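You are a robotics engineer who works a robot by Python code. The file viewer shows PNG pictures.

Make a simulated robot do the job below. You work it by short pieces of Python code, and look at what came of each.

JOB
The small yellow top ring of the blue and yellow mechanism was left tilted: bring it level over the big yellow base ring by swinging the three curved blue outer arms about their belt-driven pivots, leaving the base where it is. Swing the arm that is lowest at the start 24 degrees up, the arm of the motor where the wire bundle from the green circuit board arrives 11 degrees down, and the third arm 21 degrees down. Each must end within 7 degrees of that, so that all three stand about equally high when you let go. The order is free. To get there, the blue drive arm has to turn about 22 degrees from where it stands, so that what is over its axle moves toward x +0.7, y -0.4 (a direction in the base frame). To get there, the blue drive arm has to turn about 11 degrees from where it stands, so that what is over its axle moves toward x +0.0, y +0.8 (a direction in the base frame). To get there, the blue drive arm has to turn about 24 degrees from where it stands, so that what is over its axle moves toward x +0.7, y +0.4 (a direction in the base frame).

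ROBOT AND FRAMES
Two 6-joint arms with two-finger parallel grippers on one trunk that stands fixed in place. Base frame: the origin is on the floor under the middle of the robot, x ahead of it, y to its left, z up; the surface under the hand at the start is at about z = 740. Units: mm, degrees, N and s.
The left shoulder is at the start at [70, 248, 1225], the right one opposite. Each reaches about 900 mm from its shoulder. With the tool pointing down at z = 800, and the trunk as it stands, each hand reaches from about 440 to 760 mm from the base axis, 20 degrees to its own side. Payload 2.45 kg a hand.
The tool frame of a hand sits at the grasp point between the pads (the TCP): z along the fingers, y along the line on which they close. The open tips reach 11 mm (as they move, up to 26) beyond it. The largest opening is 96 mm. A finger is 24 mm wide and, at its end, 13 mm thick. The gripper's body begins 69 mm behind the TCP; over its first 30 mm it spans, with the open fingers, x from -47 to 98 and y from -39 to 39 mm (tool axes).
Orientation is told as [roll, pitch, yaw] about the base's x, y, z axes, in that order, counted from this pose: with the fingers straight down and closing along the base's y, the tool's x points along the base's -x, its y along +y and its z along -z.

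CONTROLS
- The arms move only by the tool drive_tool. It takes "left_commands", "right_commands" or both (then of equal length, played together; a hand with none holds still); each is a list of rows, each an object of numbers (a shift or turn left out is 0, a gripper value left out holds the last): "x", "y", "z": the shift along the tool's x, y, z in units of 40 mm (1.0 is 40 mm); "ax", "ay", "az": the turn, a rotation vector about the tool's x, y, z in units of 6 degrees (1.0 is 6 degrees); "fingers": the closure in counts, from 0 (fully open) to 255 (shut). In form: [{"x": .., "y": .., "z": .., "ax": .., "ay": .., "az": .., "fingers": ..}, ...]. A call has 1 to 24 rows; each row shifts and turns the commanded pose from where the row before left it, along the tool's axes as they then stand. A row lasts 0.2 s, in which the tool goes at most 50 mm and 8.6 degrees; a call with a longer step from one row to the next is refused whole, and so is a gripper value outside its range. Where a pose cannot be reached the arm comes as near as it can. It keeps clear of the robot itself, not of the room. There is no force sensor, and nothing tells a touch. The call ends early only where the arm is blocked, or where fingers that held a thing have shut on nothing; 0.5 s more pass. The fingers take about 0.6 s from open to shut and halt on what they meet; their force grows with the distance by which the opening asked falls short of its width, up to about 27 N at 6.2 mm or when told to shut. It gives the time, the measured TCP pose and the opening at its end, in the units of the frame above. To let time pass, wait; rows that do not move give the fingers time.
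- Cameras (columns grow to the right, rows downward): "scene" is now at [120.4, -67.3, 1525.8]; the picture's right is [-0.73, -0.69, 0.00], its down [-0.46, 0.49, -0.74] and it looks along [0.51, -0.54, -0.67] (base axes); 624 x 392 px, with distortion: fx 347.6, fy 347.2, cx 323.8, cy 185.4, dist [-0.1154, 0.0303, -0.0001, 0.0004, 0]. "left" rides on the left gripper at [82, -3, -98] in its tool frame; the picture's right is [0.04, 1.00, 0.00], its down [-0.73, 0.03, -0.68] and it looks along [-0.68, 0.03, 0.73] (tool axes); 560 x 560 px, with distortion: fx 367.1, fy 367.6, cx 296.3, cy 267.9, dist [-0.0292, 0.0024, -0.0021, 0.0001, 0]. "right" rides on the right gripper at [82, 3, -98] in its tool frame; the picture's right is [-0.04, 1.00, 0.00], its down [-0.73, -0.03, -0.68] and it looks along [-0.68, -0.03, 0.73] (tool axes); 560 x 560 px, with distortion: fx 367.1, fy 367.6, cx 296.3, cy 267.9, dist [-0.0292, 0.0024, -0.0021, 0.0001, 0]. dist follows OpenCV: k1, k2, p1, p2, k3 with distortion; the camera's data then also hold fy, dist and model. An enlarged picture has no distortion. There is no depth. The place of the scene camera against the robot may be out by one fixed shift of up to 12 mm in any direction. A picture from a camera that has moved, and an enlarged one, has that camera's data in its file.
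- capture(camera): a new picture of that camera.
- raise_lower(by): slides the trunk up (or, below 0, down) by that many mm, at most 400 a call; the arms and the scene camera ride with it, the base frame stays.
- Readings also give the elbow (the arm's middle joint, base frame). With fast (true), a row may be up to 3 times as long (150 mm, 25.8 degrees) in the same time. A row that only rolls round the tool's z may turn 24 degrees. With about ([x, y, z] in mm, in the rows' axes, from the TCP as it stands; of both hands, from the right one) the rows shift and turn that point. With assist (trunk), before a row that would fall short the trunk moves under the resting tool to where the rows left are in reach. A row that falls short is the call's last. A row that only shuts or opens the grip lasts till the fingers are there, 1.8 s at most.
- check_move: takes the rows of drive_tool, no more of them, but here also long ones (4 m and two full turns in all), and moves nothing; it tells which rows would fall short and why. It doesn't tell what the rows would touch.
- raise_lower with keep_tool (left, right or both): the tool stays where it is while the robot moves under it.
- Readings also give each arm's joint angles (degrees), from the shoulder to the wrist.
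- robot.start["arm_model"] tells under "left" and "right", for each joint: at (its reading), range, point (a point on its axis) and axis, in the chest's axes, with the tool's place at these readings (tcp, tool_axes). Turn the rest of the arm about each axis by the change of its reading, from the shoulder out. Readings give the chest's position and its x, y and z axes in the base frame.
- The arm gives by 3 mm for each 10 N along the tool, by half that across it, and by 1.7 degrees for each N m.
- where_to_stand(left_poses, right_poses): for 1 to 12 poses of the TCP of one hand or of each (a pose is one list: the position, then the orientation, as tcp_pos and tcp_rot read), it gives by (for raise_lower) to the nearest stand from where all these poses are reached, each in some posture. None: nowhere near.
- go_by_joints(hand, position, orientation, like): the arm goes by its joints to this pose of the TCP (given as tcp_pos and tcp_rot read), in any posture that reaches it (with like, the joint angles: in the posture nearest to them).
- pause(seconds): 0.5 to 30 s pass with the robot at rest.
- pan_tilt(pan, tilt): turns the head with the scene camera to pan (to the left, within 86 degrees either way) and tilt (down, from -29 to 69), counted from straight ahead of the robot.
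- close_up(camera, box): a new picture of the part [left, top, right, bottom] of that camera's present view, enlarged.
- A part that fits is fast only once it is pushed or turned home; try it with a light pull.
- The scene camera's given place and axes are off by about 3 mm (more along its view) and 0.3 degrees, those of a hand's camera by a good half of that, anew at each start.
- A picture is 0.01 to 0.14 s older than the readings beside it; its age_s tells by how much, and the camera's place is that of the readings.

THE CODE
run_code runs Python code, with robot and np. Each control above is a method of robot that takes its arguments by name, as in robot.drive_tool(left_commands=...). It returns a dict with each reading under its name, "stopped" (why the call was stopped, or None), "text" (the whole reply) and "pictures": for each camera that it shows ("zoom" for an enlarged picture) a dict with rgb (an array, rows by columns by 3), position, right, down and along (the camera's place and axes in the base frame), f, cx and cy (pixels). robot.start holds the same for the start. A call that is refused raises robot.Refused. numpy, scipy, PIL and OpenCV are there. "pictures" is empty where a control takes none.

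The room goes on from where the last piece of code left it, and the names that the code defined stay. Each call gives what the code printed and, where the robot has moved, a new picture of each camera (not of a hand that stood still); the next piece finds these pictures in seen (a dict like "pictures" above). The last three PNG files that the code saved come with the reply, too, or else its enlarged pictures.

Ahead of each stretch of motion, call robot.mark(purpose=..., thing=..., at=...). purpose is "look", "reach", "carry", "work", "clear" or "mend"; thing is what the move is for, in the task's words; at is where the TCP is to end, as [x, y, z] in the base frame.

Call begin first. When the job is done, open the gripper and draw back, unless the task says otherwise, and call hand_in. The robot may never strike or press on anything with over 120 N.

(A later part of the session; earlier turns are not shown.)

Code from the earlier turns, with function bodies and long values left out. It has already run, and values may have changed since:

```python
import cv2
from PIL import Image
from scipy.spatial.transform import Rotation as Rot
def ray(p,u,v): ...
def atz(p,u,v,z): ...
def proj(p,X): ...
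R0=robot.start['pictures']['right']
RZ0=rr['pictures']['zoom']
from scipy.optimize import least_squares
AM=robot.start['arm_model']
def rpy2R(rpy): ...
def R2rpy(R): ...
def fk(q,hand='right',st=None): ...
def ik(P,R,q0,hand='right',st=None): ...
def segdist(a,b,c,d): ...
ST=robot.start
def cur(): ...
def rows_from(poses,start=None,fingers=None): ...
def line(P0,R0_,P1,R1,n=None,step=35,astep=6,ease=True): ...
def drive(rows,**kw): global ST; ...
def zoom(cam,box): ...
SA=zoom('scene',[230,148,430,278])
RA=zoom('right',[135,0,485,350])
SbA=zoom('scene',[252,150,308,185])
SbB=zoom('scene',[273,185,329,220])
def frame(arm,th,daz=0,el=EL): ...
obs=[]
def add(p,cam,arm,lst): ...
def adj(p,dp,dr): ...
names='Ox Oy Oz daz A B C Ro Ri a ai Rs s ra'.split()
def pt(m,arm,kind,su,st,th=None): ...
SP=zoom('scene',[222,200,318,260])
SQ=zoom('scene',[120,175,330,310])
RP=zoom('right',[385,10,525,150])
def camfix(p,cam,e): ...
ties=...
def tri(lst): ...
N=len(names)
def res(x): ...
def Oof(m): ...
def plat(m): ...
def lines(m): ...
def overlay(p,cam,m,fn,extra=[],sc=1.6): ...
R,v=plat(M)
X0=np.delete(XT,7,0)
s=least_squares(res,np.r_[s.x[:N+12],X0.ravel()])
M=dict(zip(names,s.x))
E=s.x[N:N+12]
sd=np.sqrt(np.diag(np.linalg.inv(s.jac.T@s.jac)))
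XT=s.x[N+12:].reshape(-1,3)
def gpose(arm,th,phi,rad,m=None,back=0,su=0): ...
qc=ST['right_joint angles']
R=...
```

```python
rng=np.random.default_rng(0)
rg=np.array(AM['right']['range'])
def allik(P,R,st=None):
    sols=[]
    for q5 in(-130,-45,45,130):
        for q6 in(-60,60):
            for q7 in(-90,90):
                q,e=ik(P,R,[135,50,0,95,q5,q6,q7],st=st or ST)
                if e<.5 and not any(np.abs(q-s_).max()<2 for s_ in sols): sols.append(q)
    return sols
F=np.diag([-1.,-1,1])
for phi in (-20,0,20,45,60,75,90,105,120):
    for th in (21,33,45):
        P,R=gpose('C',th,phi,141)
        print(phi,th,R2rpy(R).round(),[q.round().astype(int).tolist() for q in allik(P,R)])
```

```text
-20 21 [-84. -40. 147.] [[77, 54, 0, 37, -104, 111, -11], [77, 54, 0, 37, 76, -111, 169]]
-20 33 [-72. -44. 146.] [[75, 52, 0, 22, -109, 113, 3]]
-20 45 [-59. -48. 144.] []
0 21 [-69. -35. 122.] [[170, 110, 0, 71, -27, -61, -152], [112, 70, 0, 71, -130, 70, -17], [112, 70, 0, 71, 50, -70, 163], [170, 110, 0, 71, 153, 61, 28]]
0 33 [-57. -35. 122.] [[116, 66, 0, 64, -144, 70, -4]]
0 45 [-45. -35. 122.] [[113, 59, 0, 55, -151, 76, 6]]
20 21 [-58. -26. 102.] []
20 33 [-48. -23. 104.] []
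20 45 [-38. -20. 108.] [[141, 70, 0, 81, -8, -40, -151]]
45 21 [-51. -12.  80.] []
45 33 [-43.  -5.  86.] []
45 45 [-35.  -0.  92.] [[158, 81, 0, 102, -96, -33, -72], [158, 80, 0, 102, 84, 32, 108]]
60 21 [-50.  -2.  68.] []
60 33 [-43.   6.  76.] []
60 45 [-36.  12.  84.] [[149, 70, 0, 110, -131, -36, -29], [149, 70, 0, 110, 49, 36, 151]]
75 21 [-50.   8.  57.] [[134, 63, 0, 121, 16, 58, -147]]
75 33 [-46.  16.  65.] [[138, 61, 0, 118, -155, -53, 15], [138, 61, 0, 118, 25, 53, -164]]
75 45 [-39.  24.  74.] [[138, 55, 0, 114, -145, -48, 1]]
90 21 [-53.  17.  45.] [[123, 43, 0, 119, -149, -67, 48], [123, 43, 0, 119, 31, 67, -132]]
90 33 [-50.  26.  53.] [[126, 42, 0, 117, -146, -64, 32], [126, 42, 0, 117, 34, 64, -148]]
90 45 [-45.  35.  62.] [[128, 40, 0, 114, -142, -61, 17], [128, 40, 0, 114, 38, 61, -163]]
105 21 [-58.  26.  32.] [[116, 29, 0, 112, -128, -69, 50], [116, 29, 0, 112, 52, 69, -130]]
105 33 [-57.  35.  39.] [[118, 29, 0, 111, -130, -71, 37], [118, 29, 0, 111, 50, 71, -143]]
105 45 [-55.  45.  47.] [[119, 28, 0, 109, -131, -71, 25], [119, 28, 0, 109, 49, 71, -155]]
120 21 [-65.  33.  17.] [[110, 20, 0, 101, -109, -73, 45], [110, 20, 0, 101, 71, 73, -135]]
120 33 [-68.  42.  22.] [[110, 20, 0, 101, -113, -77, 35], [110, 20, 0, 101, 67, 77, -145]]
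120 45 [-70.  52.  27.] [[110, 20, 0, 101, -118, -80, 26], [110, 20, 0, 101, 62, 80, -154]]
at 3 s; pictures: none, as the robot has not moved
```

```python
def mech_cloud(m):
    O=Oof(m);R,v=plat(m);out={}
    for a in 'ABC':
        u,w,t=frame(a,m[a],m['daz'])
        g=np.linspace(-13.8,13.8,8)
        out['blk'+a]=np.array([O+r*w+i*u+j*t for r in np.linspace(m['Ri'],m['Ro'],6) for i in g for j in g])
        out['arm'+a]=np.array([O+r*(np.cos(p)*w+np.sin(p)*u)+j*t for r in(121,130) for p in np.radians(np.arange(8,96,2)) for j in(-13.8,0,13.8)])
        L=[]
        for dv in(-15,0,15):
            vv=Rot.from_rotvec(w*np.radians(dv)).apply(v[a]);b=np.cross(w,vv)
            L+=[O+111.5*(np.cos(p)*w+np.sin(p)*vv)+j*b for p in np.radians(np.arange(-7,96,2)) for j in(-13.8,0,13.8)]
        out['dis'+a]=np.array(L)
    d=rng.normal(size=(3000,3));out['core']=O+102*d/np.linalg.norm(d,axis=1)[:,None]
    return out
def tipz(op): return np.interp(op,[0,30,60,96],[26,25.5,22,11])
def gboxes(op):
    h=op/2;z=tipz(op)
    return {'f+':([-12,h,z-45],[12,h+13,z]),'f-':([-12,-h-13,z-45],[12,-h,z]),
     'k+':([-18,h,-69],[18,h+38,z-40]),'k-':([-18,-h-38,-69],[18,-h,z-40]),
     'body':([-47,-42,-125],[102,42,-69]),'wrist':([-55,-60,-260],[55,60,-125])}
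def clear(P,R,op,cl):
    out=[]
    for n,C in cl.items():
        L=(C-P)@R
        for bn,(lo,hi) in gboxes(op).items():
            d=np.maximum(np.array(lo)-L,L-np.array(hi));dd=np.linalg.norm(np.maximum(d,0),axis=1)+np.minimum(d.max(1),0)
            out.append((round(float(dd.min()),1),n,bn))
    return sorted(out)
RAp=gpose('B',45,25,141)[1]
def apose(th,m=None,tz=26,rad=125):
    m=m or M
    u,w,t=frame('A',th,m['daz'])
    return Oof(m)+rad*w+13.8*t-RAp@np.array([-12,0,tz]),RAp
CL=mech_cloud(M)
Pp,Rp=apose(M['A']+8)
print(Pp,R2rpy(Rp))
path=line(*cur(),Pp,Rp,n=9)
q=ST['right_joint angles']
for i,(P,R) in enumerate(path):
    q,e=ik(P,R,q,st=ST);print(P.round(),q.round(),round(e,1),clear(P,R,max(0,96-20*i),CL)[:3])
for th in(67,56,45):
    P,R=apose(th);q,e=ik(P,R,q,st=ST);print(P.round(),q.round(),round(e,1),clear(P,R,0,mech_cloud({**M,'A':th}))[:7])
```

```text
[ 621.639 -416.331 1015.943] [-36.961 -16.216 -15.638]
[ 525. -461. 1105.] [149.  33.   0.  97. -40. -53.  32.] 0.0 [(91.7, 'blkB', 'f+'), (105.3, 'core', 'f+'), (108.1, 'disB', 'f+')]
[ 535. -456. 1095.] [146.  29.   0.  97. -42. -50.  35.] 0.0 [(74.2, 'blkB', 'f+'), (86.5, 'core', 'f+'), (89.9, 'disB', 'f+')]
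[ 548. -450. 1083.] [143.  25.   0.  97. -44. -48.  39.] 0.0 [(58.9, 'blkB', 'f+'), (67.8, 'core', 'f+'), (71.6, 'core', 'f-')]
[ 562. -444. 1070.] [139.  21.   0.  96. -48. -46.  44.] 0.0 [(51.6, 'blkB', 'f+'), (52.5, 'core', 'f+'), (55.6, 'core', 'f-')]
[ 577. -437. 1057.] [136.  16.   0.  95. -51. -45.  49.] 0.0 [(40.4, 'core', 'f+'), (41.5, 'core', 'f-'), (48.1, 'disB', 'f+')]
[ 591. -430. 1044.] [132.  12.   0.  93. -55. -46.  54.] 0.0 [(29.4, 'core', 'f+'), (30.7, 'core', 'f-'), (42.2, 'disA', 'f+')]
[ 603. -425. 1033.] [128.   9.   0.  91. -58. -47.  59.] 0.0 [(21.6, 'core', 'f+'), (21.9, 'core', 'f-'), (30.7, 'disA', 'f+')]
[ 614. -420. 1023.] [125.   7.   0.  88. -60. -48.  62.] 0.0 [(17.1, 'core', 'f+'), (17.1, 'core', 'f-'), (22.8, 'blkA', 'f-')]
[ 622. -416. 1016.] [123.   5.   0.  86. -62. -50.  64.] 0.0 [(14.4, 'core', 'f+'), (14.4, 'core', 'f-'), (17.4, 'blkA', 'f+')]
[ 636. -426. 1013.] [121.   6.   0.  82. -61. -50.  62.] 0.0 [(0.7, 'blkA', 'f+'), (0.7, 'blkA', 'f-'), (5.4, 'armA', 'f+'), (8.2, 'disA', 'f+'), (8.8, 'disA', 'f-'), (11.3, 'core', 'f+'), (11.3, 'core', 'f-')]
[ 653. -441. 1005.] [118.   7.   0.  77. -60. -51.  58.] 0.0 [(0.6, 'blkA', 'f+'), (0.6, 'blkA', 'f-'), (4.9, 'armA', 'f+'), (5.3, 'disA', 'f+'), (7.0, 'disA', 'f-'), (7.4, 'core', 'f-'), (7.5, 'core', 'f+')]
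[ 667. -457.  995.] [115.   9.   0.  71. -59. -52.  55.] 0.0 [(0.4, 'blkA', 'f+'), (0.4, 'blkA', 'f-'), (2.0, 'disA', 'f+'), (4.1, 'core', 'f-'), (4.4, 'armA', 'f+'), (4.4, 'core', 'f+'), (5.4, 'disA', 'f-')]
at 3 s; pictures: none, as the robot has not moved
```

```python
RQ=zoom('right',[255,185,365,295]);RQ2=zoom('right',[190,35,390,235])
```

```text
at 3 s; pictures: 024_zoom.png, 025_zoom.png
```

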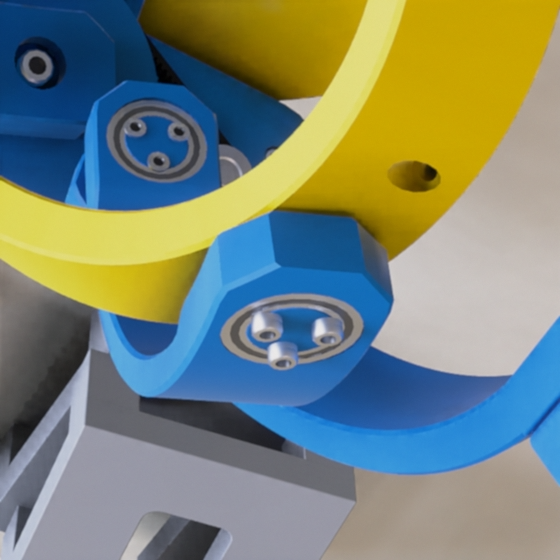

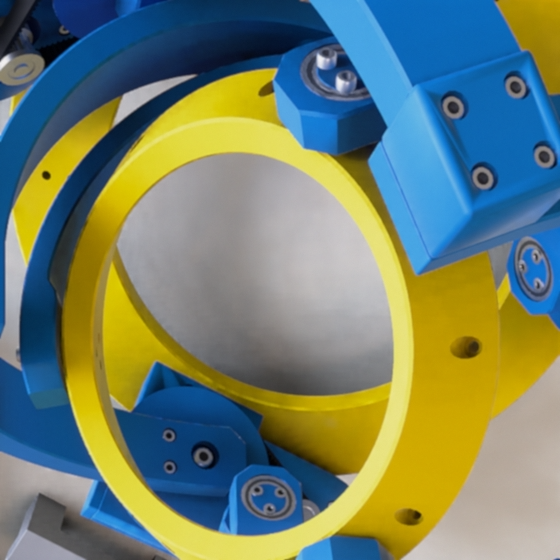

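```python
def tri2(lst):
    L=[(camfix(p,c,E),uv) for p,c,uv in lst];X=tri(L)
    return X,round(float(np.linalg.norm(X-Oof(M))),1),[np.linalg.norm(proj(p,X)[0]-uv).round(1) for p,uv in L]
print(tri2([(SbA,'s',(485,174)),(RQ,'r',(330,339))]))
print(tri2([(SbA,'s',(506,157)),(RQ,'r',(284,363))]))
print(tri2([(SbA,'s',(530,167)),(RQ,'r',(267,333))]))
print(tri2([(SbA,'s',(457,292)),(RQ,'r',(414,176))]))
print(tri2([(SbB,'s',(227,92)),(RQ2,'r',(466,347))]))
print(tri2([(SbB,'s',(342,22)),(RQ,'r',(157,140))]))
```

```text
(array([ 616.562, -495.521,  990.112]), 98.0, [np.float64(1.0), np.float64(1.1)])
(array([ 619.961, -504.88 ,  987.438]), 97.6, [np.float64(0.8), np.float64(0.9)])
(array([ 610.546, -503.364,  990.837]), 97.5, [np.float64(0.9), np.float64(1.1)])
(array([ 604.343, -475.088,  976.012]), 82.3, [np.float64(0.2), np.float64(0.6)])
(array([ 570.366, -443.757,  963.974]), 82.3, [np.float64(0.7), np.float64(0.8)])
(array([ 643.556, -543.391,  870.051]), 84.2, [np.float64(0.1), np.float64(0.3)])
at 3 s; pictures: none, as the robot has not moved
```

```python
Pp,Rp=apose(M['A']+8,rad=126)
path=line(*cur(),Pp,Rp,n=9)
rows=rows_from(path,fingers=255)
print(robot.check_move(right_commands=rows)['text'])
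robot.mark(purpose='reach',thing='third curved blue outer arm (highest)',at=Pp.tolist())
drive(rows);print(Pp,R2rpy(Rp))
```

```text
every row is in reach
stopped None [621.8, -415.0, 1016.3] [-36.9, -16.1, -15.8] 0.0 [124.2, 4.7, 0.0, 88.0, -62.0, -49.3, 65.1] [5.1, -0.3, 1224.7]
[ 622.127 -415.957 1016.731] [-36.961 -16.216 -15.638]
at 6 s; pictures: scene, right
```

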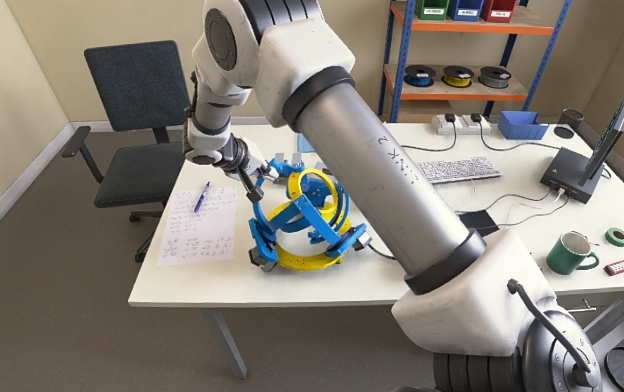

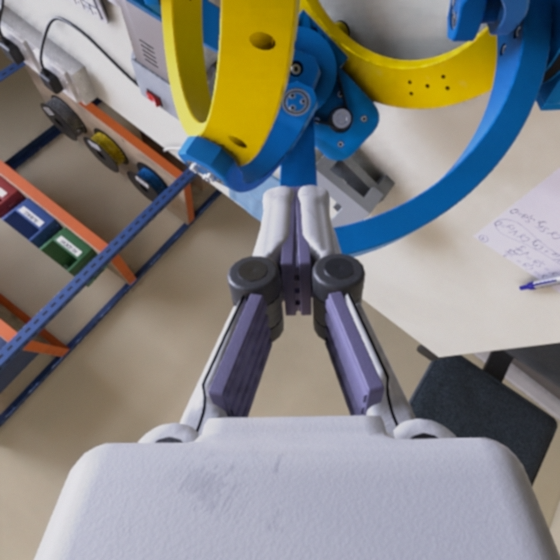

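```python
def fingerlines(op=None,tz=None):
    P,R=cur();op=ST['right_opening'] if op is None else op;z=tz or tipz(op);L=[]
    for sg in(1,-1):
        a,b=sg*op/2,sg*(op/2+13)
        L.append((P+np.array([[12,a,z],[12,b,z],[-12,b,z],[-12,a,z],[12,a,z],[12,a,z-40]])@R.T,(255,255,0)))
    return L
R2=zoom('right',[170,20,450,300]);S2=zoom('scene',[230,140,326,200])
overlay(R2,'r',M,'o1.png',fingerlines());overlay(S2,'s',M,'o2.png',fingerlines())
for X in([604.343,-475.088,976.012],[570.366,-443.757,963.974],[643.556,-543.391,870.051]): print(proj(camfix(R2,'r',E),X)*1.6)
```

```text
[[221.037 386.982]]
[[299.196  63.979]]
[[405.918 262.377]]
at 6 s; pictures: o1.png, o2.png
```

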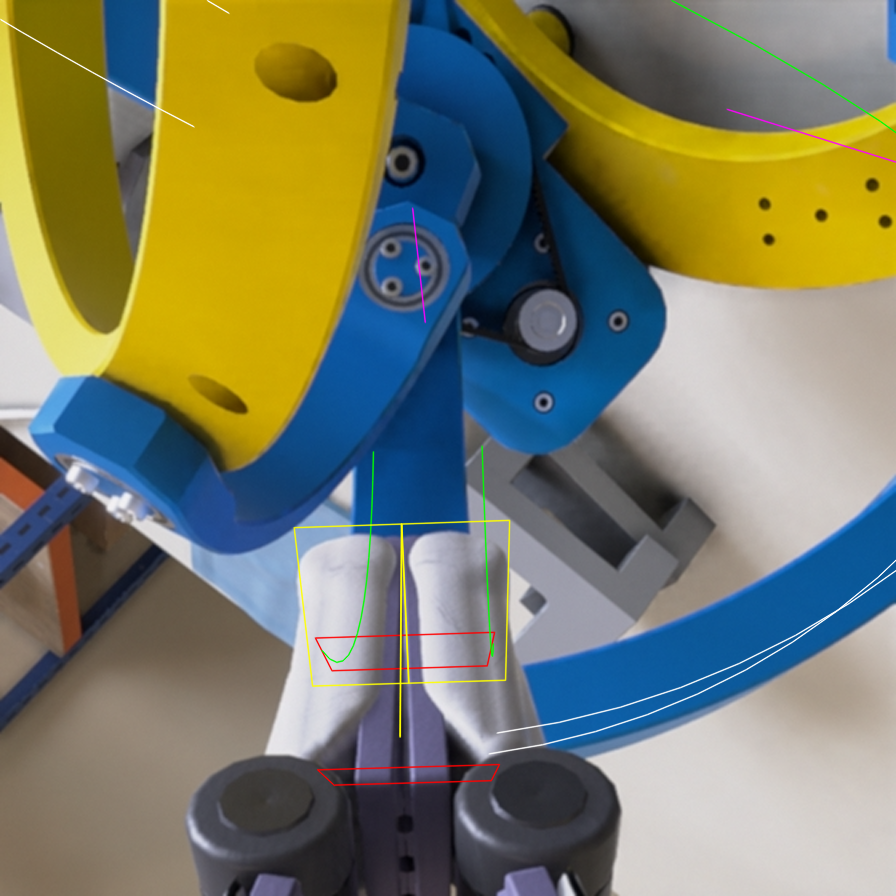

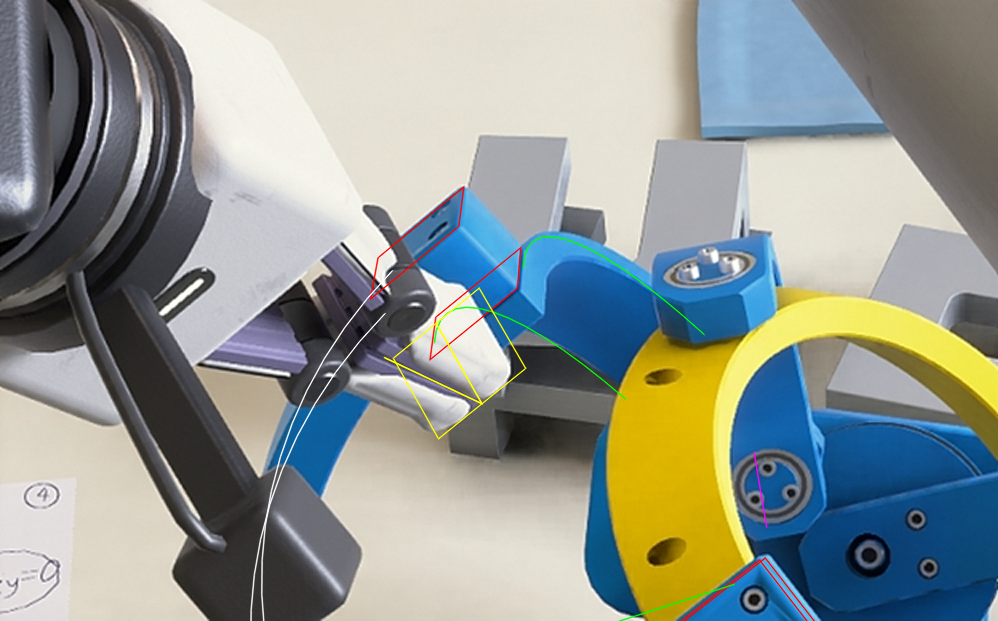

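```python
def un(u,v,sc=1.6): return ((u+.5)/sc-.5,(v+.5)/sc-.5)
ties+=[[(SbA,'s',(457,292)),(RQ,'r',(414,176)),(R2,'r',un(218,394))],[(SbB,'s',(227,92)),(RQ2,'r',(466,347)),(R2,'r',un(295,72))],[(SbB,'s',(342,22)),(RQ,'r',(157,140)),(R2,'r',un(403,267))]]
add(R2,'r','C',[(un(402,162),'ax',0,0)])
s=least_squares(res,np.r_[s.x,604.3,-475,976,570.4,-443.8,964,643.6,-543.4,870]);M=dict(zip(names,s.x.tolist()));E=s.x[N:N+12]
print({k:round(v,1) for k,v in M.items()},E,np.abs(s.fun).max());M0=dict(M)
def eased(a,b,n):
    t=np.arange(1,n+1)/n;return a+(b-a)*(.5*t+.5*(3*t**2-2*t**3))
path=[apose(th,rad=126) for th in eased(M['A']+8,44,11)]
rows=rows_from(path)
print(robot.check_move(right_commands=rows)['text'])
robot.mark(purpose='work',thing='third curved blue outer arm: swing 21 degrees down',at=path[-1][0].tolist())
drive(rows);print(path[-1][0])
M['A']=45
R3=zoom('right',[130,0,560,430]);S3=zoom('scene',[225,150,425,280])
overlay(R3,'r',M,'o1.png',fingerlines());overlay(S3,'s',M,'o2.png',fingerlines())
```

```text
{'Ox': 584.3, 'Oy': -489.0, 'Oz': 898.7, 'daz': 2.7, 'A': 66.9, 'B': 55.9, 'C': 20.9, 'Ro': 132.0, 'Ri': 111.9, 'a': 13.6, 'ai': 13.6, 'Rs': 132.0, 's': 7.5, 'ra': 117.9} [ 4.872 -1.642 -5.375  0.116  0.309  0.229  0.573 -0.07  -1.511  0.122  0.121 -0.126] 1.5597661416511528
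every row is in reach
stopped None [670.6, -457.3, 995.4] [-36.9, -16.1, -15.7] 0.0 [116.0, 9.0, 0.0, 72.0, -59.6, -51.5, 55.2] [4.8, -0.4, 1224.7]
[ 669.672 -456.5    994.839]
at 8 s; pictures: scene, right, o1.png, o2.png
```

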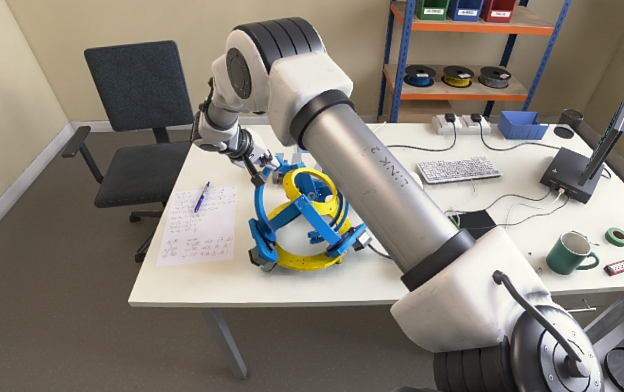

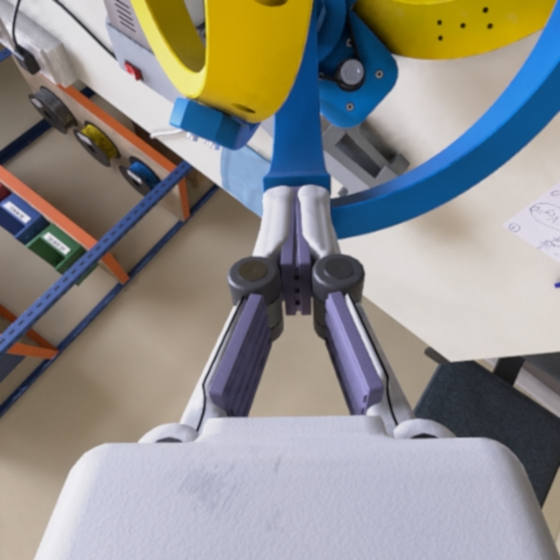

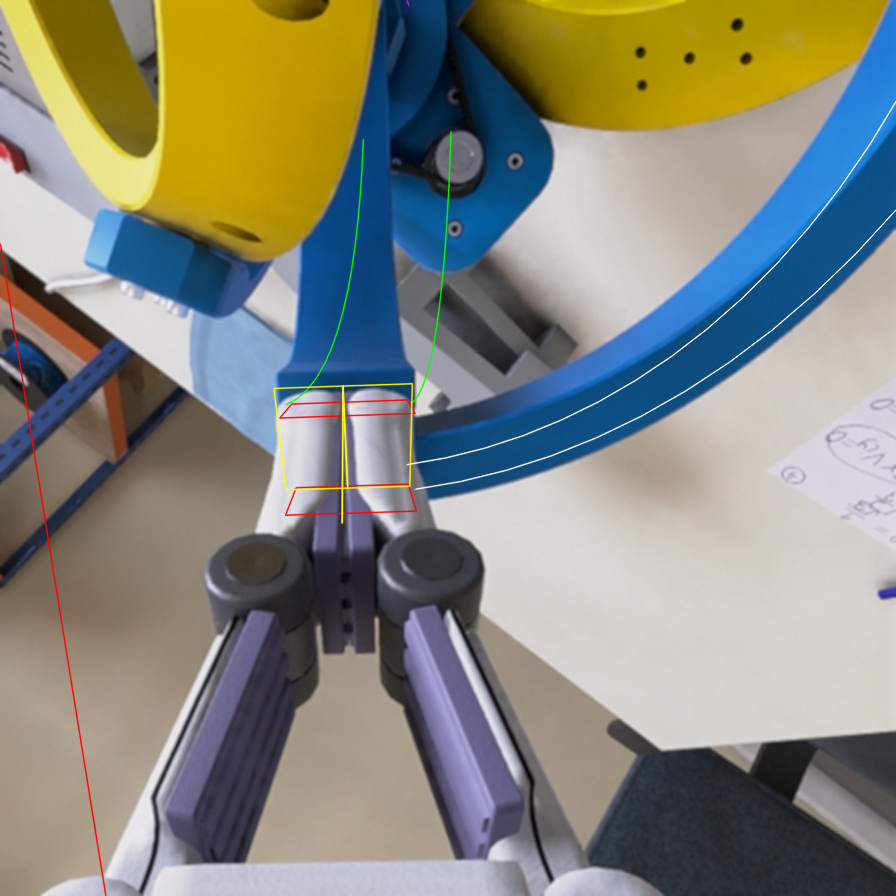

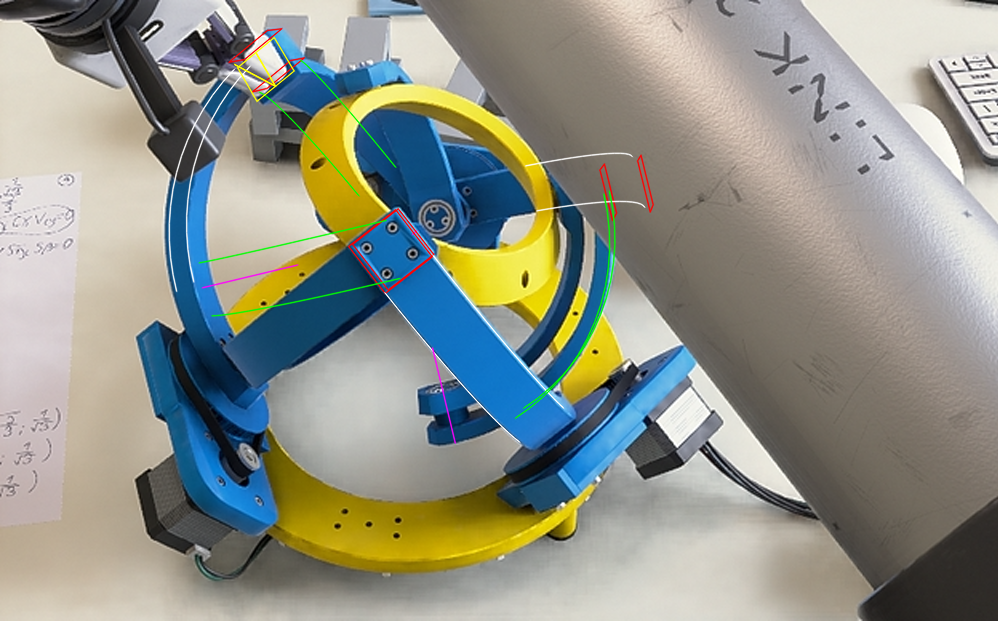

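```python
S3b=zoom('scene',[252,142,308,177])
for th in(39,42,45,48,51): print(th,[proj(camfix(S3b,'s',E),pt(M,'A',k,-1,st,th))[0].round(1) for k,st in(('o',-1),('i',-1),('i',1))])
S3c=zoom('scene',[222,200,318,260])
XT=s.x[N+12:].reshape(-1,3);print(proj(camfix(S3c,'s',E),XT[:4]))
print([proj(camfix(S3c,'s',E),pt(M,'B','s',a,b))[0] for a,b in((1,1),(1,-1),(-1,-1))])
```

```text
39 [array([320.5, 158. ]), array([369.8, 225.3]), array([331.5, 221.5])]
42 [array([309.3, 154.8]), array([360.3, 222.6]), array([325.2, 223.7])]
45 [array([298.8, 152.8]), array([351.4, 220.9]), array([319.6, 226.9])]
48 [array([289. , 151.9]), array([343.2, 220.3]), array([314.9, 231.3])]
51 [array([280. , 152.3]), array([335.7, 220.7]), array([311. , 236.8])]
[[340.768 356.684]
 [289.45  330.386]
 [271.676 269.487]
 [330.512 296.985]]
[array([548.951,  22.939]), array([514.128,  50.048]), array([487.018,  15.222])]
at 8 s; pictures: 036_zoom.png, 037_zoom.png
```

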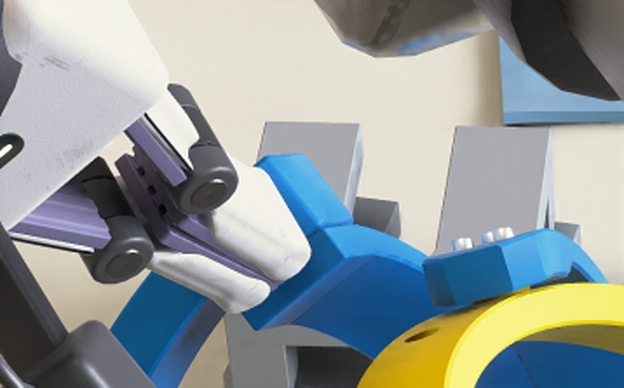

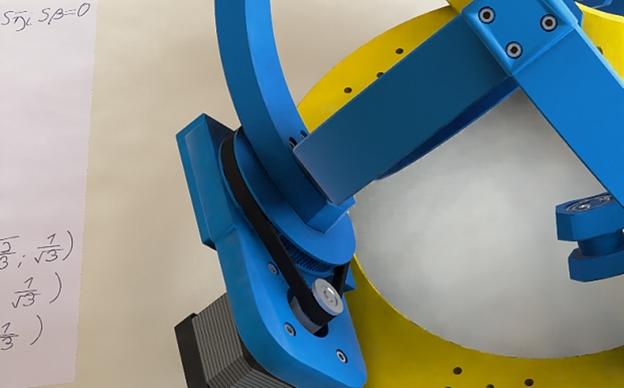

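```python
from scipy.special import comb
M['A']=44.2;CL=mech_cloud(M)
def bez(pts,Ra,Rb,n,r0=0,r1=1):
    pts=np.array(pts);k=len(pts)-1;t=np.linspace(0,1,400)
    C=sum(comb(k,i)*(t**i*(1-t)**(k-i))[:,None]*pts[i] for i in range(k+1))
    L=np.r_[0,np.cumsum(np.linalg.norm(np.diff(C,axis=0),axis=1))];L/=L[-1]
    w=Rot.from_matrix(Ra.T@Rb).as_rotvec();out=[]
    for s_ in eased(0,1,n):
        out.append((np.array([np.interp(s_,L,C[:,j]) for j in range(3)]),Ra@Rot.from_rotvec(w*np.clip((s_-r0)/(r1-r0),0,1)).as_matrix()))
    return out
def audit(path,ops,cl):
    q=ST['right_joint angles']
    for (P,R),op in zip(path,ops):
        q,e=ik(P,R,q,st=ST);print(P.round(),q.round(),round(e,1),clear(P,R,op,cl)[:3])
PHB,RADB=18,143
Pc,Rc=cur();u,w,t=frame('A',45,M['daz'])
Pb,Rb=gpose('B',M['B'],PHB,RADB,back=22)
path=bez([Pc,Pc-60*Rc[:,2]+15*w,Pb-50*Rb[:,2],Pb],Rc,Rb,11)
audit(path,[0,0,20,40]+[56]*7,CL)
print(clear(*gpose('B',M['B'],PHB,RADB),28,CL)[:6])
```

```text
[ 670. -450. 1005.] [116.   8.   0.  71. -58. -52.  54.] 0.0 [(9.5, 'blkA', 'f-'), (9.6, 'blkA', 'f+'), (11.9, 'armA', 'f+')]
[ 664. -440. 1016.] [119.   7.   0.  75. -58. -51.  55.] 0.0 [(20.7, 'core', 'f-'), (21.1, 'core', 'f+'), (25.4, 'blkA', 'f-')]
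[ 651. -430. 1026.] [122.   7.   0.  80. -60. -49.  57.] 0.0 [(26.2, 'core', 'f+'), (26.3, 'core', 'f-'), (44.1, 'blkA', 'f-')]
[ 633. -420. 1034.] [126.   6.   0.  87. -62. -47.  61.] 0.0 [(31.4, 'core', 'f+'), (32.1, 'core', 'f-'), (39.8, 'disB', 'f+')]
[ 612. -412. 1039.] [129.   6.   0.  94. -65. -44.  65.] 0.0 [(34.6, 'disB', 'f+'), (37.6, 'core', 'f+'), (39.1, 'core', 'f-')]
[ 589. -404. 1042.] [132.   6.   0. 100. -69. -42.  70.] 0.0 [(34.4, 'disB', 'f+'), (42.3, 'core', 'f+'), (43.8, 'core', 'f-')]
[ 567. -398. 1042.] [135.   6.   0. 106. -74. -39.  75.] 0.0 [(37.3, 'disB', 'f+'), (41.1, 'blkB', 'f-'), (43.8, 'blkB', 'f+')]
[ 545. -394. 1040.] [137.   6.   0. 112. -79. -38.  81.] 0.0 [(30.2, 'blkB', 'f-'), (31.6, 'blkB', 'f+'), (41.9, 'disB', 'f+')]
[ 527. -393. 1036.] [138.   7.   0. 117. -86. -37.  87.] 0.0 [(27.5, 'blkB', 'f-'), (27.8, 'blkB', 'f+'), (43.3, 'disB', 'f+')]
[ 514. -395. 1026.] [138.   9.   0. 120. -92. -37.  93.] 0.0 [(22.5, 'blkB', 'f+'), (22.7, 'blkB', 'f-'), (35.3, 'armB', 'f+')]
[ 513. -401. 1016.] [137.  10.   0. 120. -97. -37.  96.] 0.0 [(15.7, 'blkB', 'f+'), (15.7, 'blkB', 'f-'), (25.1, 'armB', 'f+')]
[(0.2, 'blkB', 'f+'), (0.2, 'blkB', 'f-'), (3.1, 'disB', 'f-'), (3.8, 'armB', 'f+'), (3.8, 'armB', 'f-'), (4.3, 'disB', 'f+')]
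at 8 s; pictures: none, as the robot has not moved
```

```python
Pb,Rb=gpose('B',M['B'],PHB,RADB)
path=bez([Pc,Pc-60*Rc[:,2]+15*w,Pb-85*Rb[:,2]+np.array([10,0,0]),Pb-50*Rb[:,2],Pb],Rc,Rb,14,r1=.85)
audit(path,[0,0,20,40]+[56]*10,CL)
rows=rows_from(path,fingers=[None,None]+[106]*12)
print(robot.check_move(right_commands=rows)['text'])
robot.mark(purpose='reach',thing='blue outer arm of the motor with the wire bundle',at=Pb.tolist())
drive(rows);print(Pb,R2rpy(Rb))
R4=zoom('right',[130,60,460,390]);S4=zoom('scene',[225,150,425,280])
def lines_vis(p,L):
    return [(P,c) for P,c in L if ((P-p['position'])@p['along']).min()>30]
overlay(R4,'r',M,'o1.png',fingerlines());overlay(S4,'s',M,'o2.png',fingerlines())
```

```text
[ 670. -451. 1003.] [116.   8.   0.  71. -58. -52.  54.] 0.0 [(7.8, 'blkA', 'f-'), (7.9, 'blkA', 'f+'), (10.3, 'armA', 'f+')]
[ 666. -443. 1013.] [118.   8.   0.  74. -58. -51.  54.] 0.0 [(19.2, 'core', 'f-'), (19.7, 'core', 'f+'), (20.7, 'blkA', 'f-')]
[ 657. -434. 1022.] [121.   7.   0.  78. -59. -50.  56.] 0.0 [(24.6, 'core', 'f+'), (24.6, 'core', 'f-'), (36.3, 'blkA', 'f-')]
[ 644. -425. 1031.] [124.   7.   0.  83. -60. -48.  58.] 0.0 [(30.7, 'core', 'f+'), (31.0, 'core', 'f-'), (44.0, 'disB', 'f+')]
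[ 628. -417. 1037.] [127.   6.   0.  89. -63. -46.  61.] 0.0 [(37.4, 'core', 'f+'), (38.8, 'core', 'f-'), (39.1, 'disB', 'f+')]
[ 610. -409. 1042.] [130.   6.   0.  95. -65. -44.  65.] 0.0 [(38.1, 'disB', 'f+'), (41.9, 'core', 'f+'), (43.3, 'core', 'f-')]
[ 590. -402. 1046.] [133.   6.   0. 100. -68. -41.  69.] 0.0 [(39.6, 'disB', 'f+'), (47.5, 'core', 'f+'), (48.4, 'core', 'f-')]
[ 570. -396. 1047.] [135.   6.   0. 106. -72. -39.  74.] 0.0 [(42.9, 'disB', 'f+'), (47.2, 'blkB', 'f-'), (50.0, 'blkB', 'f+')]
[ 550. -391. 1046.] [137.   6.   0. 111. -77. -38.  79.] 0.0 [(37.2, 'blkB', 'f-'), (39.3, 'blkB', 'f+'), (47.8, 'disB', 'f+')]
[ 532. -390. 1042.] [139.   7.   0. 116. -84. -36.  85.] 0.0 [(32.1, 'blkB', 'f-'), (33.4, 'blkB', 'f+'), (48.9, 'disB', 'f+')]
[ 518. -393. 1031.] [139.   8.   0. 119. -91. -36.  92.] 0.0 [(25.5, 'blkB', 'f-'), (26.7, 'blkB', 'f+'), (40.4, 'armB', 'f-')]
[ 514. -400. 1018.] [137.  10.   0. 120. -96. -37.  95.] 0.0 [(16.0, 'blkB', 'f-'), (16.6, 'blkB', 'f+'), (26.5, 'armB', 'f-')]
[ 515. -407. 1006.] [135.  12.   0. 119. -98. -37.  97.] 0.0 [(14.1, 'blkB', 'f-'), (14.3, 'blkB', 'f+'), (17.6, 'armB', 'f+')]
[ 518. -412.  998.] [ 134.   13.    0.  118. -100.  -38.   97.] 0.0 [(9.5, 'disB', 'f+'), (12.2, 'disB', 'f-'), (14.2, 'blkB', 'f+')]
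every row is in reach
stopped None [517.8, -412.9, 996.9] [-29.2, -20.0, -7.6] 55.5 [134.4, 12.9, 0.0, 119.5, -101.9, -37.9, 99.1] [4.7, -1.1, 1224.5]
[ 517.53  -412.387  998.096] [-29.145 -19.889  -7.934]
at 12 s; pictures: scene, right, o1.png, o2.png
```

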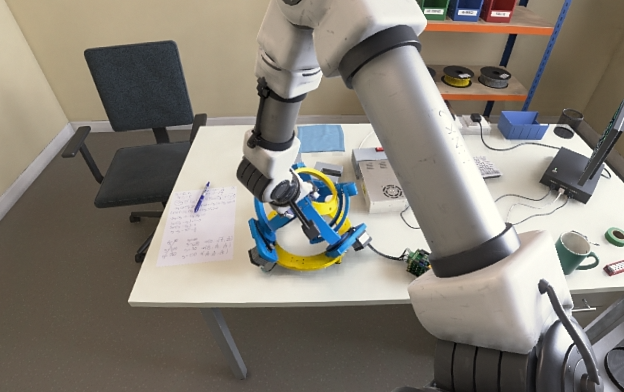

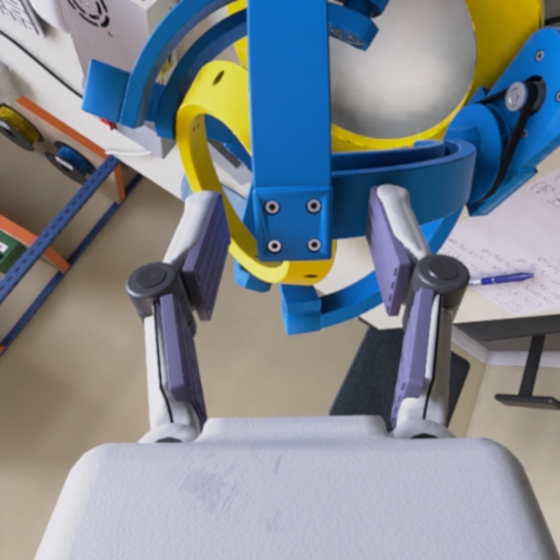

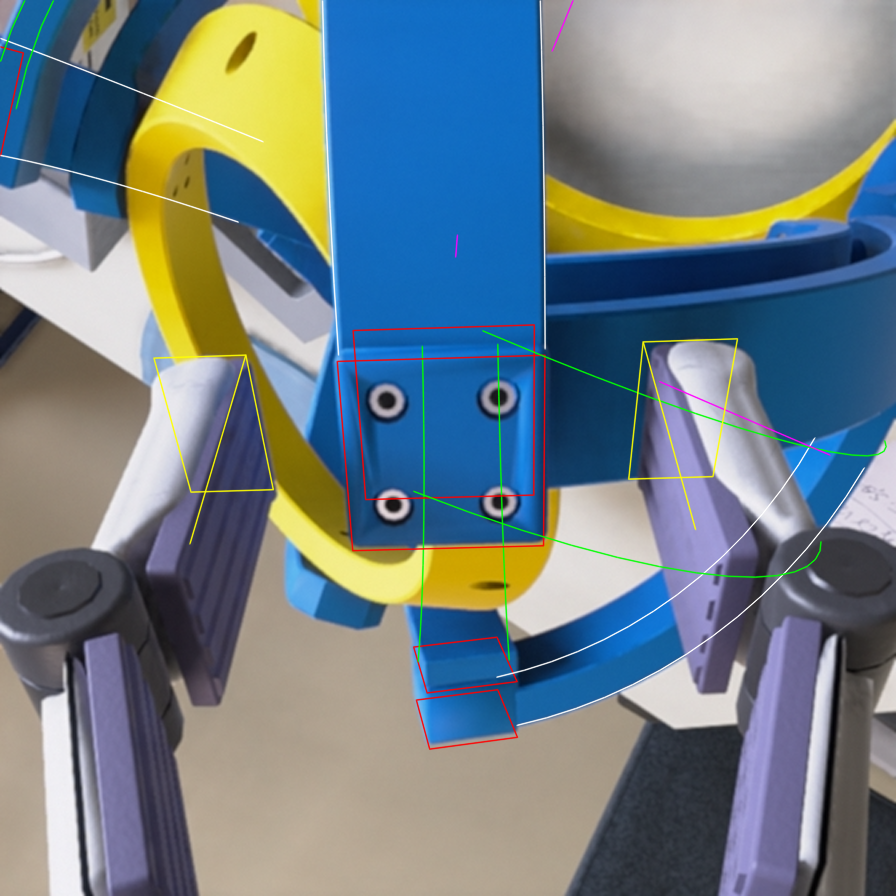

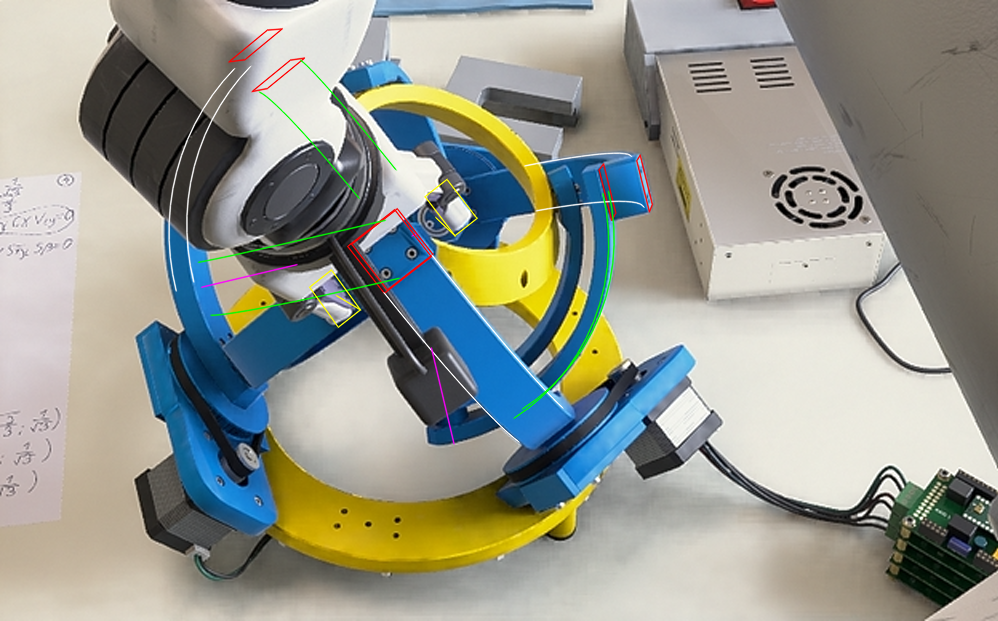

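```python
add(R4,'r','B',[(un(386,401),'s',1,1),(un(498,397),'s',1,-1),(un(500,502),'s',-1,-1),(un(393,505),'s',-1,1)])
s=least_squares(res,s.x);M=dict(zip(names,s.x.tolist()));E=s.x[N:N+12];M0=dict(M)
print({k:round(v,1) for k,v in M.items()},E,np.abs(s.fun).max());M['A']=44.2
print(clear(*cur(),28,mech_cloud(M))[:6])
def swing(arm,dth,n,start=None):
    P,R=start or cur();O=Oof(M);u,w,t=frame(arm,45,M['daz']);ax=np.cross(w,t);out=[]
    for a in eased(0,dth,n):
        Q=Rot.from_rotvec(ax*np.radians(a)).as_matrix();out.append((O+Q@(P-O),Q@R))
    return out
path=swing('B',-11,6)
rows=[dict(fingers=191)]+rows_from(path)
print(robot.check_move(right_commands=rows)['text'])
robot.mark(purpose='work',thing='blue outer arm of the motor with the wire bundle: swing 11 degrees down',at=path[-1][0].tolist())
drive(rows);print(path[-1][0],R2rpy(path[-1][1]))
M['B']=45
R5=zoom('right',[60,20,460,420]);S5=zoom('scene',[225,150,425,280])
overlay(R5,'r',M,'o1.png',fingerlines());overlay(S5,'s',M,'o2.png',fingerlines())
```

```text
{'Ox': 585.1, 'Oy': -489.8, 'Oz': 898.7, 'daz': 2.7, 'A': 66.9, 'B': 55.8, 'C': 20.9, 'Ro': 132.2, 'Ri': 112.1, 'a': 13.6, 'ai': 13.6, 'Rs': 132.2, 's': 7.5, 'ra': 118.3} [ 4.762 -1.256 -4.491  0.1    0.288  0.201  0.231  0.88  -1.497  0.124  0.116 -0.109] 1.5762870076094562
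[(-0.4, 'blkB', 'f-'), (0.7, 'blkB', 'f+'), (2.5, 'disB', 'f-'), (2.7, 'armB', 'f-'), (2.8, 'armB', 'f+'), (3.7, 'disB', 'f+')]
every row is in reach
stopped None [526.9, -391.2, 982.7] [-38.6, -21.9, -11.2] 28.5 [127.8, 1.1, 0.0, 114.5, -90.8, -42.4, 103.5] [4.9, -0.7, 1224.5]
[ 526.86  -391.616  982.685] [-38.608 -21.84  -10.598]
at 15 s; pictures: scene, right, o1.png, o2.png
```

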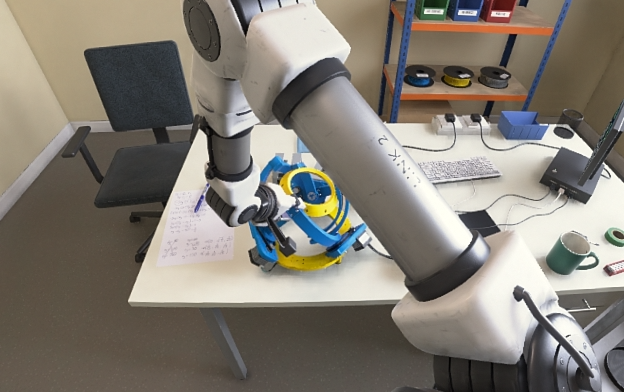

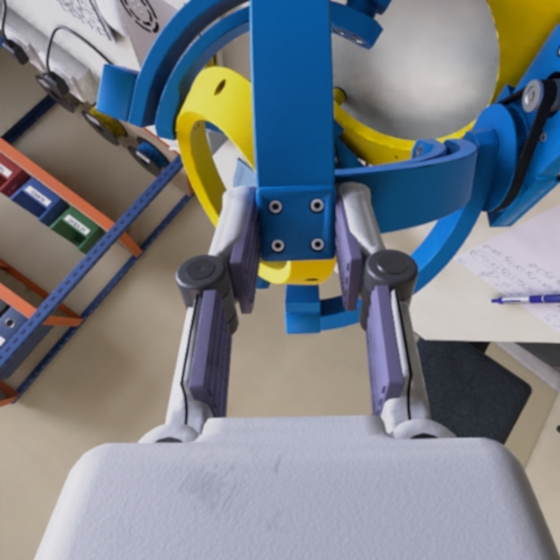

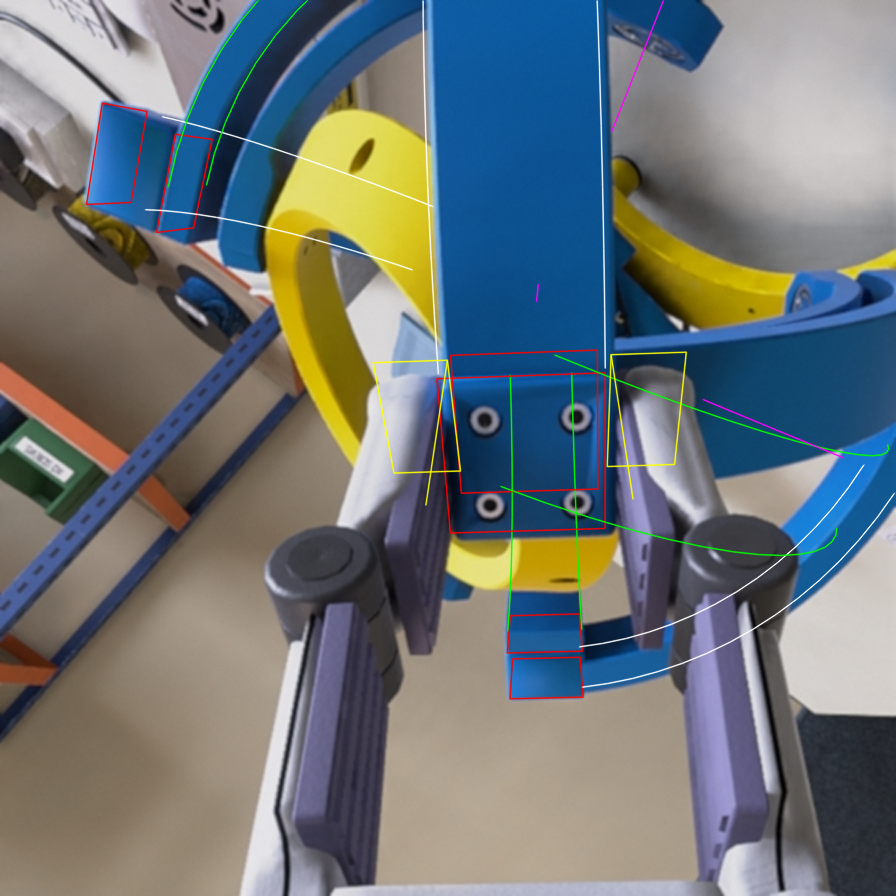

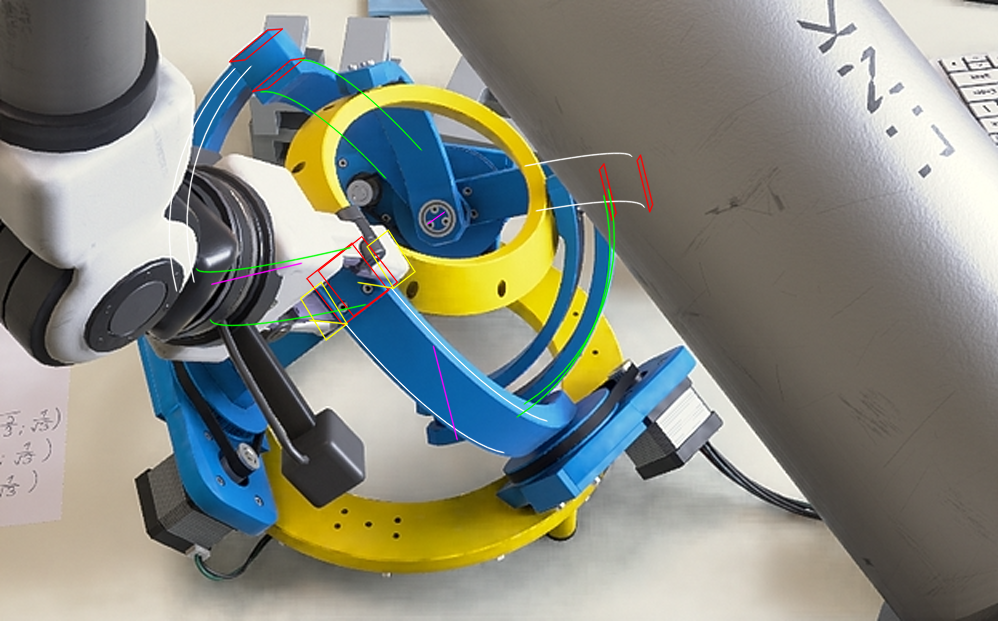

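```python
M['B']=44.5;CL=mech_cloud(M)
def cpose(th,phi=85,rad=128,su=-11):
    u,w,t=frame('C',th,M['daz']);R=gpose('C',th,phi,141)[1]
    return Oof(M)+rad*w+su*u,R
Pc,Rc=cur();Pg,Rg=cpose(M['C'])
print(Pg,R2rpy(Rg),np.degrees(Rot.from_matrix(Rc.T@Rg).magnitude()))
u,w,t=frame('C',M['C'],M['daz'])
path=bez([Pc,Pc-55*Rc[:,2],np.array([470,-440,1025.]),Pg-100*Rg[:,2]+8*w,Pg-55*Rg[:,2],Pg],Rc,Rg,19,r0=.04,r1=.8)
audit(path,[56]*19,CL)
rows=[dict(fingers=106)]+rows_from(path)
print(max(np.linalg.norm([r_['ax'],r_['ay'],r_['az']])*6 for r_ in rows[1:]))
print(robot.check_move(right_commands=rows)['text'])
q=ik(Pg,Rg,[123,43,0,119,-149,-67,48],st=ST)[0]
for th in(21,29,37,45):
    P,R=cpose(th);q,e=ik(P,R,q,st=ST);print(th,q.round(),round(e,1),[c for c in clear(P,R,28,mech_cloud({**M,'C':th})) if not(c[1] in('blkC','armC') and c[2][0]=='f')][:7])
```

```text
[ 493.818 -569.029  942.315] [-51.787  13.876  49.234] 69.63869661234047
[ 525. -387.  989.] [128.  -0.   0. 114. -88. -42. 102.] 0.0 [(13.5, 'blkB', 'f+'), (14.9, 'blkB', 'f-'), (15.4, 'armB', 'f+')]
[ 521. -384.  996.] [129.  -1.   0. 115. -89. -42. 101.] 0.0 [(9.8, 'blkB', 'f+'), (16.1, 'armB', 'f+'), (18.5, 'blkB', 'f-')]
[ 514. -386. 1004.] [131.  -1.   0. 118. -92. -43. 100.] 0.0 [(7.0, 'blkB', 'f+'), (17.5, 'armB', 'f+'), (27.6, 'blkB', 'f-')]
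[ 506. -395. 1009.] [132.   1.   0. 120. -97. -44.  99.] 0.0 [(8.3, 'blkB', 'f+'), (16.6, 'armB', 'f+'), (29.1, 'disB', 'f+')]
[ 498. -406. 1012.] [ 132.    3.    0.  123. -102.  -47.   98.] 0.0 [(6.4, 'blkB', 'f+'), (12.4, 'armB', 'f+'), (27.2, 'disB', 'f+')]
[ 490. -418. 1013.] [ 133.    7.    0.  125. -109.  -50.   96.] 0.0 [(2.2, 'blkB', 'f+'), (6.2, 'armB', 'f+'), (23.6, 'disB', 'f+')]
[ 483. -432. 1012.] [ 133.   11.    0.  128. -115.  -53.   93.] 0.0 [(7.9, 'armB', 'f+'), (14.0, 'blkB', 'f+'), (23.1, 'disB', 'f+')]
[ 476. -447. 1011.] [ 133.   15.    0.  129. -121.  -58.   89.] 0.0 [(20.5, 'armB', 'f+'), (28.5, 'core', 'f+'), (29.2, 'blkB', 'f+')]
[ 471. -462. 1008.] [ 133.   21.    0.  131. -127.  -62.   84.] 0.0 [(27.0, 'core', 'f+'), (32.0, 'armB', 'k+'), (33.0, 'armB', 'f+')]
[ 467. -478. 1003.] [ 133.   27.    0.  132. -132.  -66.   77.] 0.0 [(26.6, 'core', 'f+'), (34.1, 'armB', 'k+'), (43.5, 'core', 'f-')]
[ 464. -493.  998.] [ 133.   33.    0.  132. -138.  -69.   69.] 0.0 [(26.5, 'core', 'f+'), (40.5, 'armB', 'k+'), (40.6, 'core', 'f-')]
[ 464. -508.  991.] [ 133.   39.    0.  131. -143.  -71.   60.] 0.0 [(26.2, 'core', 'f+'), (37.1, 'core', 'f-'), (47.9, 'disC', 'f+')]
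[ 466. -521.  983.] [ 132.   44.    0.  130. -148.  -72.   52.] 0.0 [(25.4, 'core', 'f+'), (32.1, 'core', 'f-'), (34.3, 'disC', 'f+')]
[ 469. -533.  975.] [ 132.   48.    0.  129. -152.  -71.   45.] 0.0 [(23.0, 'disC', 'f+'), (24.5, 'core', 'f+'), (26.4, 'core', 'f-')]
[ 474. -543.  967.] [ 131.   50.    0.  127. -153.  -69.   42.] 0.0 [(13.2, 'disC', 'f+'), (20.6, 'blkC', 'f+'), (21.3, 'blkC', 'f-')]
[ 480. -551.  959.] [ 130.   50.    0.  124. -154.  -68.   42.] 0.0 [(9.3, 'disC', 'f+'), (14.3, 'blkC', 'f+'), (14.6, 'blkC', 'f-')]
[ 485. -558.  953.] [ 129.   50.    0.  122. -155.  -66.   43.] 0.0 [(7.1, 'disC', 'f+'), (12.4, 'disC', 'f-'), (14.2, 'blkC', 'f+')]
[ 490. -564.  947.] [ 127.   50.    0.  120. -155.  -65.   43.] 0.0 [(7.0, 'disC', 'f+'), (12.3, 'disC', 'f-'), (14.2, 'blkC', 'f+')]
[ 494. -569.  942.] [ 126.   49.    0.  119. -155.  -64.   44.] 0.0 [(5.8, 'disC', 'f+'), (9.3, 'disC', 'k+'), (11.9, 'disC', 'f-')]
6.02494075631814
every row is in reach
21 [ 126.   49.    0.  119. -155.  -64.   43.] 0.0 [(3.1, 'disC', 'f+'), (3.2, 'disC', 'f-'), (6.8, 'disC', 'k+'), (11.1, 'disC', 'k-'), (11.3, 'blkC', 'k+'), (11.3, 'blkC', 'k-'), (13.4, 'core', 'f-')]
29 [ 129.   49.    0.  117. -152.  -61.   32.] 0.0 [(3.1, 'disC', 'f+'), (3.2, 'disC', 'f-'), (6.8, 'disC', 'k+'), (11.1, 'disC', 'k-'), (11.3, 'blkC', 'k+'), (11.3, 'blkC', 'k-'), (13.4, 'core', 'k+')]
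37 [ 130.   47.    0.  116. -149.  -59.   22.] 0.0 [(3.1, 'disC', 'f+'), (3.2, 'disC', 'f-'), (6.8, 'disC', 'k+'), (11.1, 'disC', 'k-'), (11.3, 'blkC', 'k+'), (11.3, 'blkC', 'k-'), (13.5, 'core', 'f+')]
45 [ 131.   45.    0.  114. -145.  -56.   12.] 0.0 [(3.1, 'disC', 'f+'), (3.2, 'disC', 'f-'), (6.7, 'disC', 'k+'), (11.1, 'disC', 'k-'), (11.3, 'blkC', 'k+'), (11.3, 'blkC', 'k-'), (13.5, 'core', 'f+')]
at 15 s; pictures: scene
```

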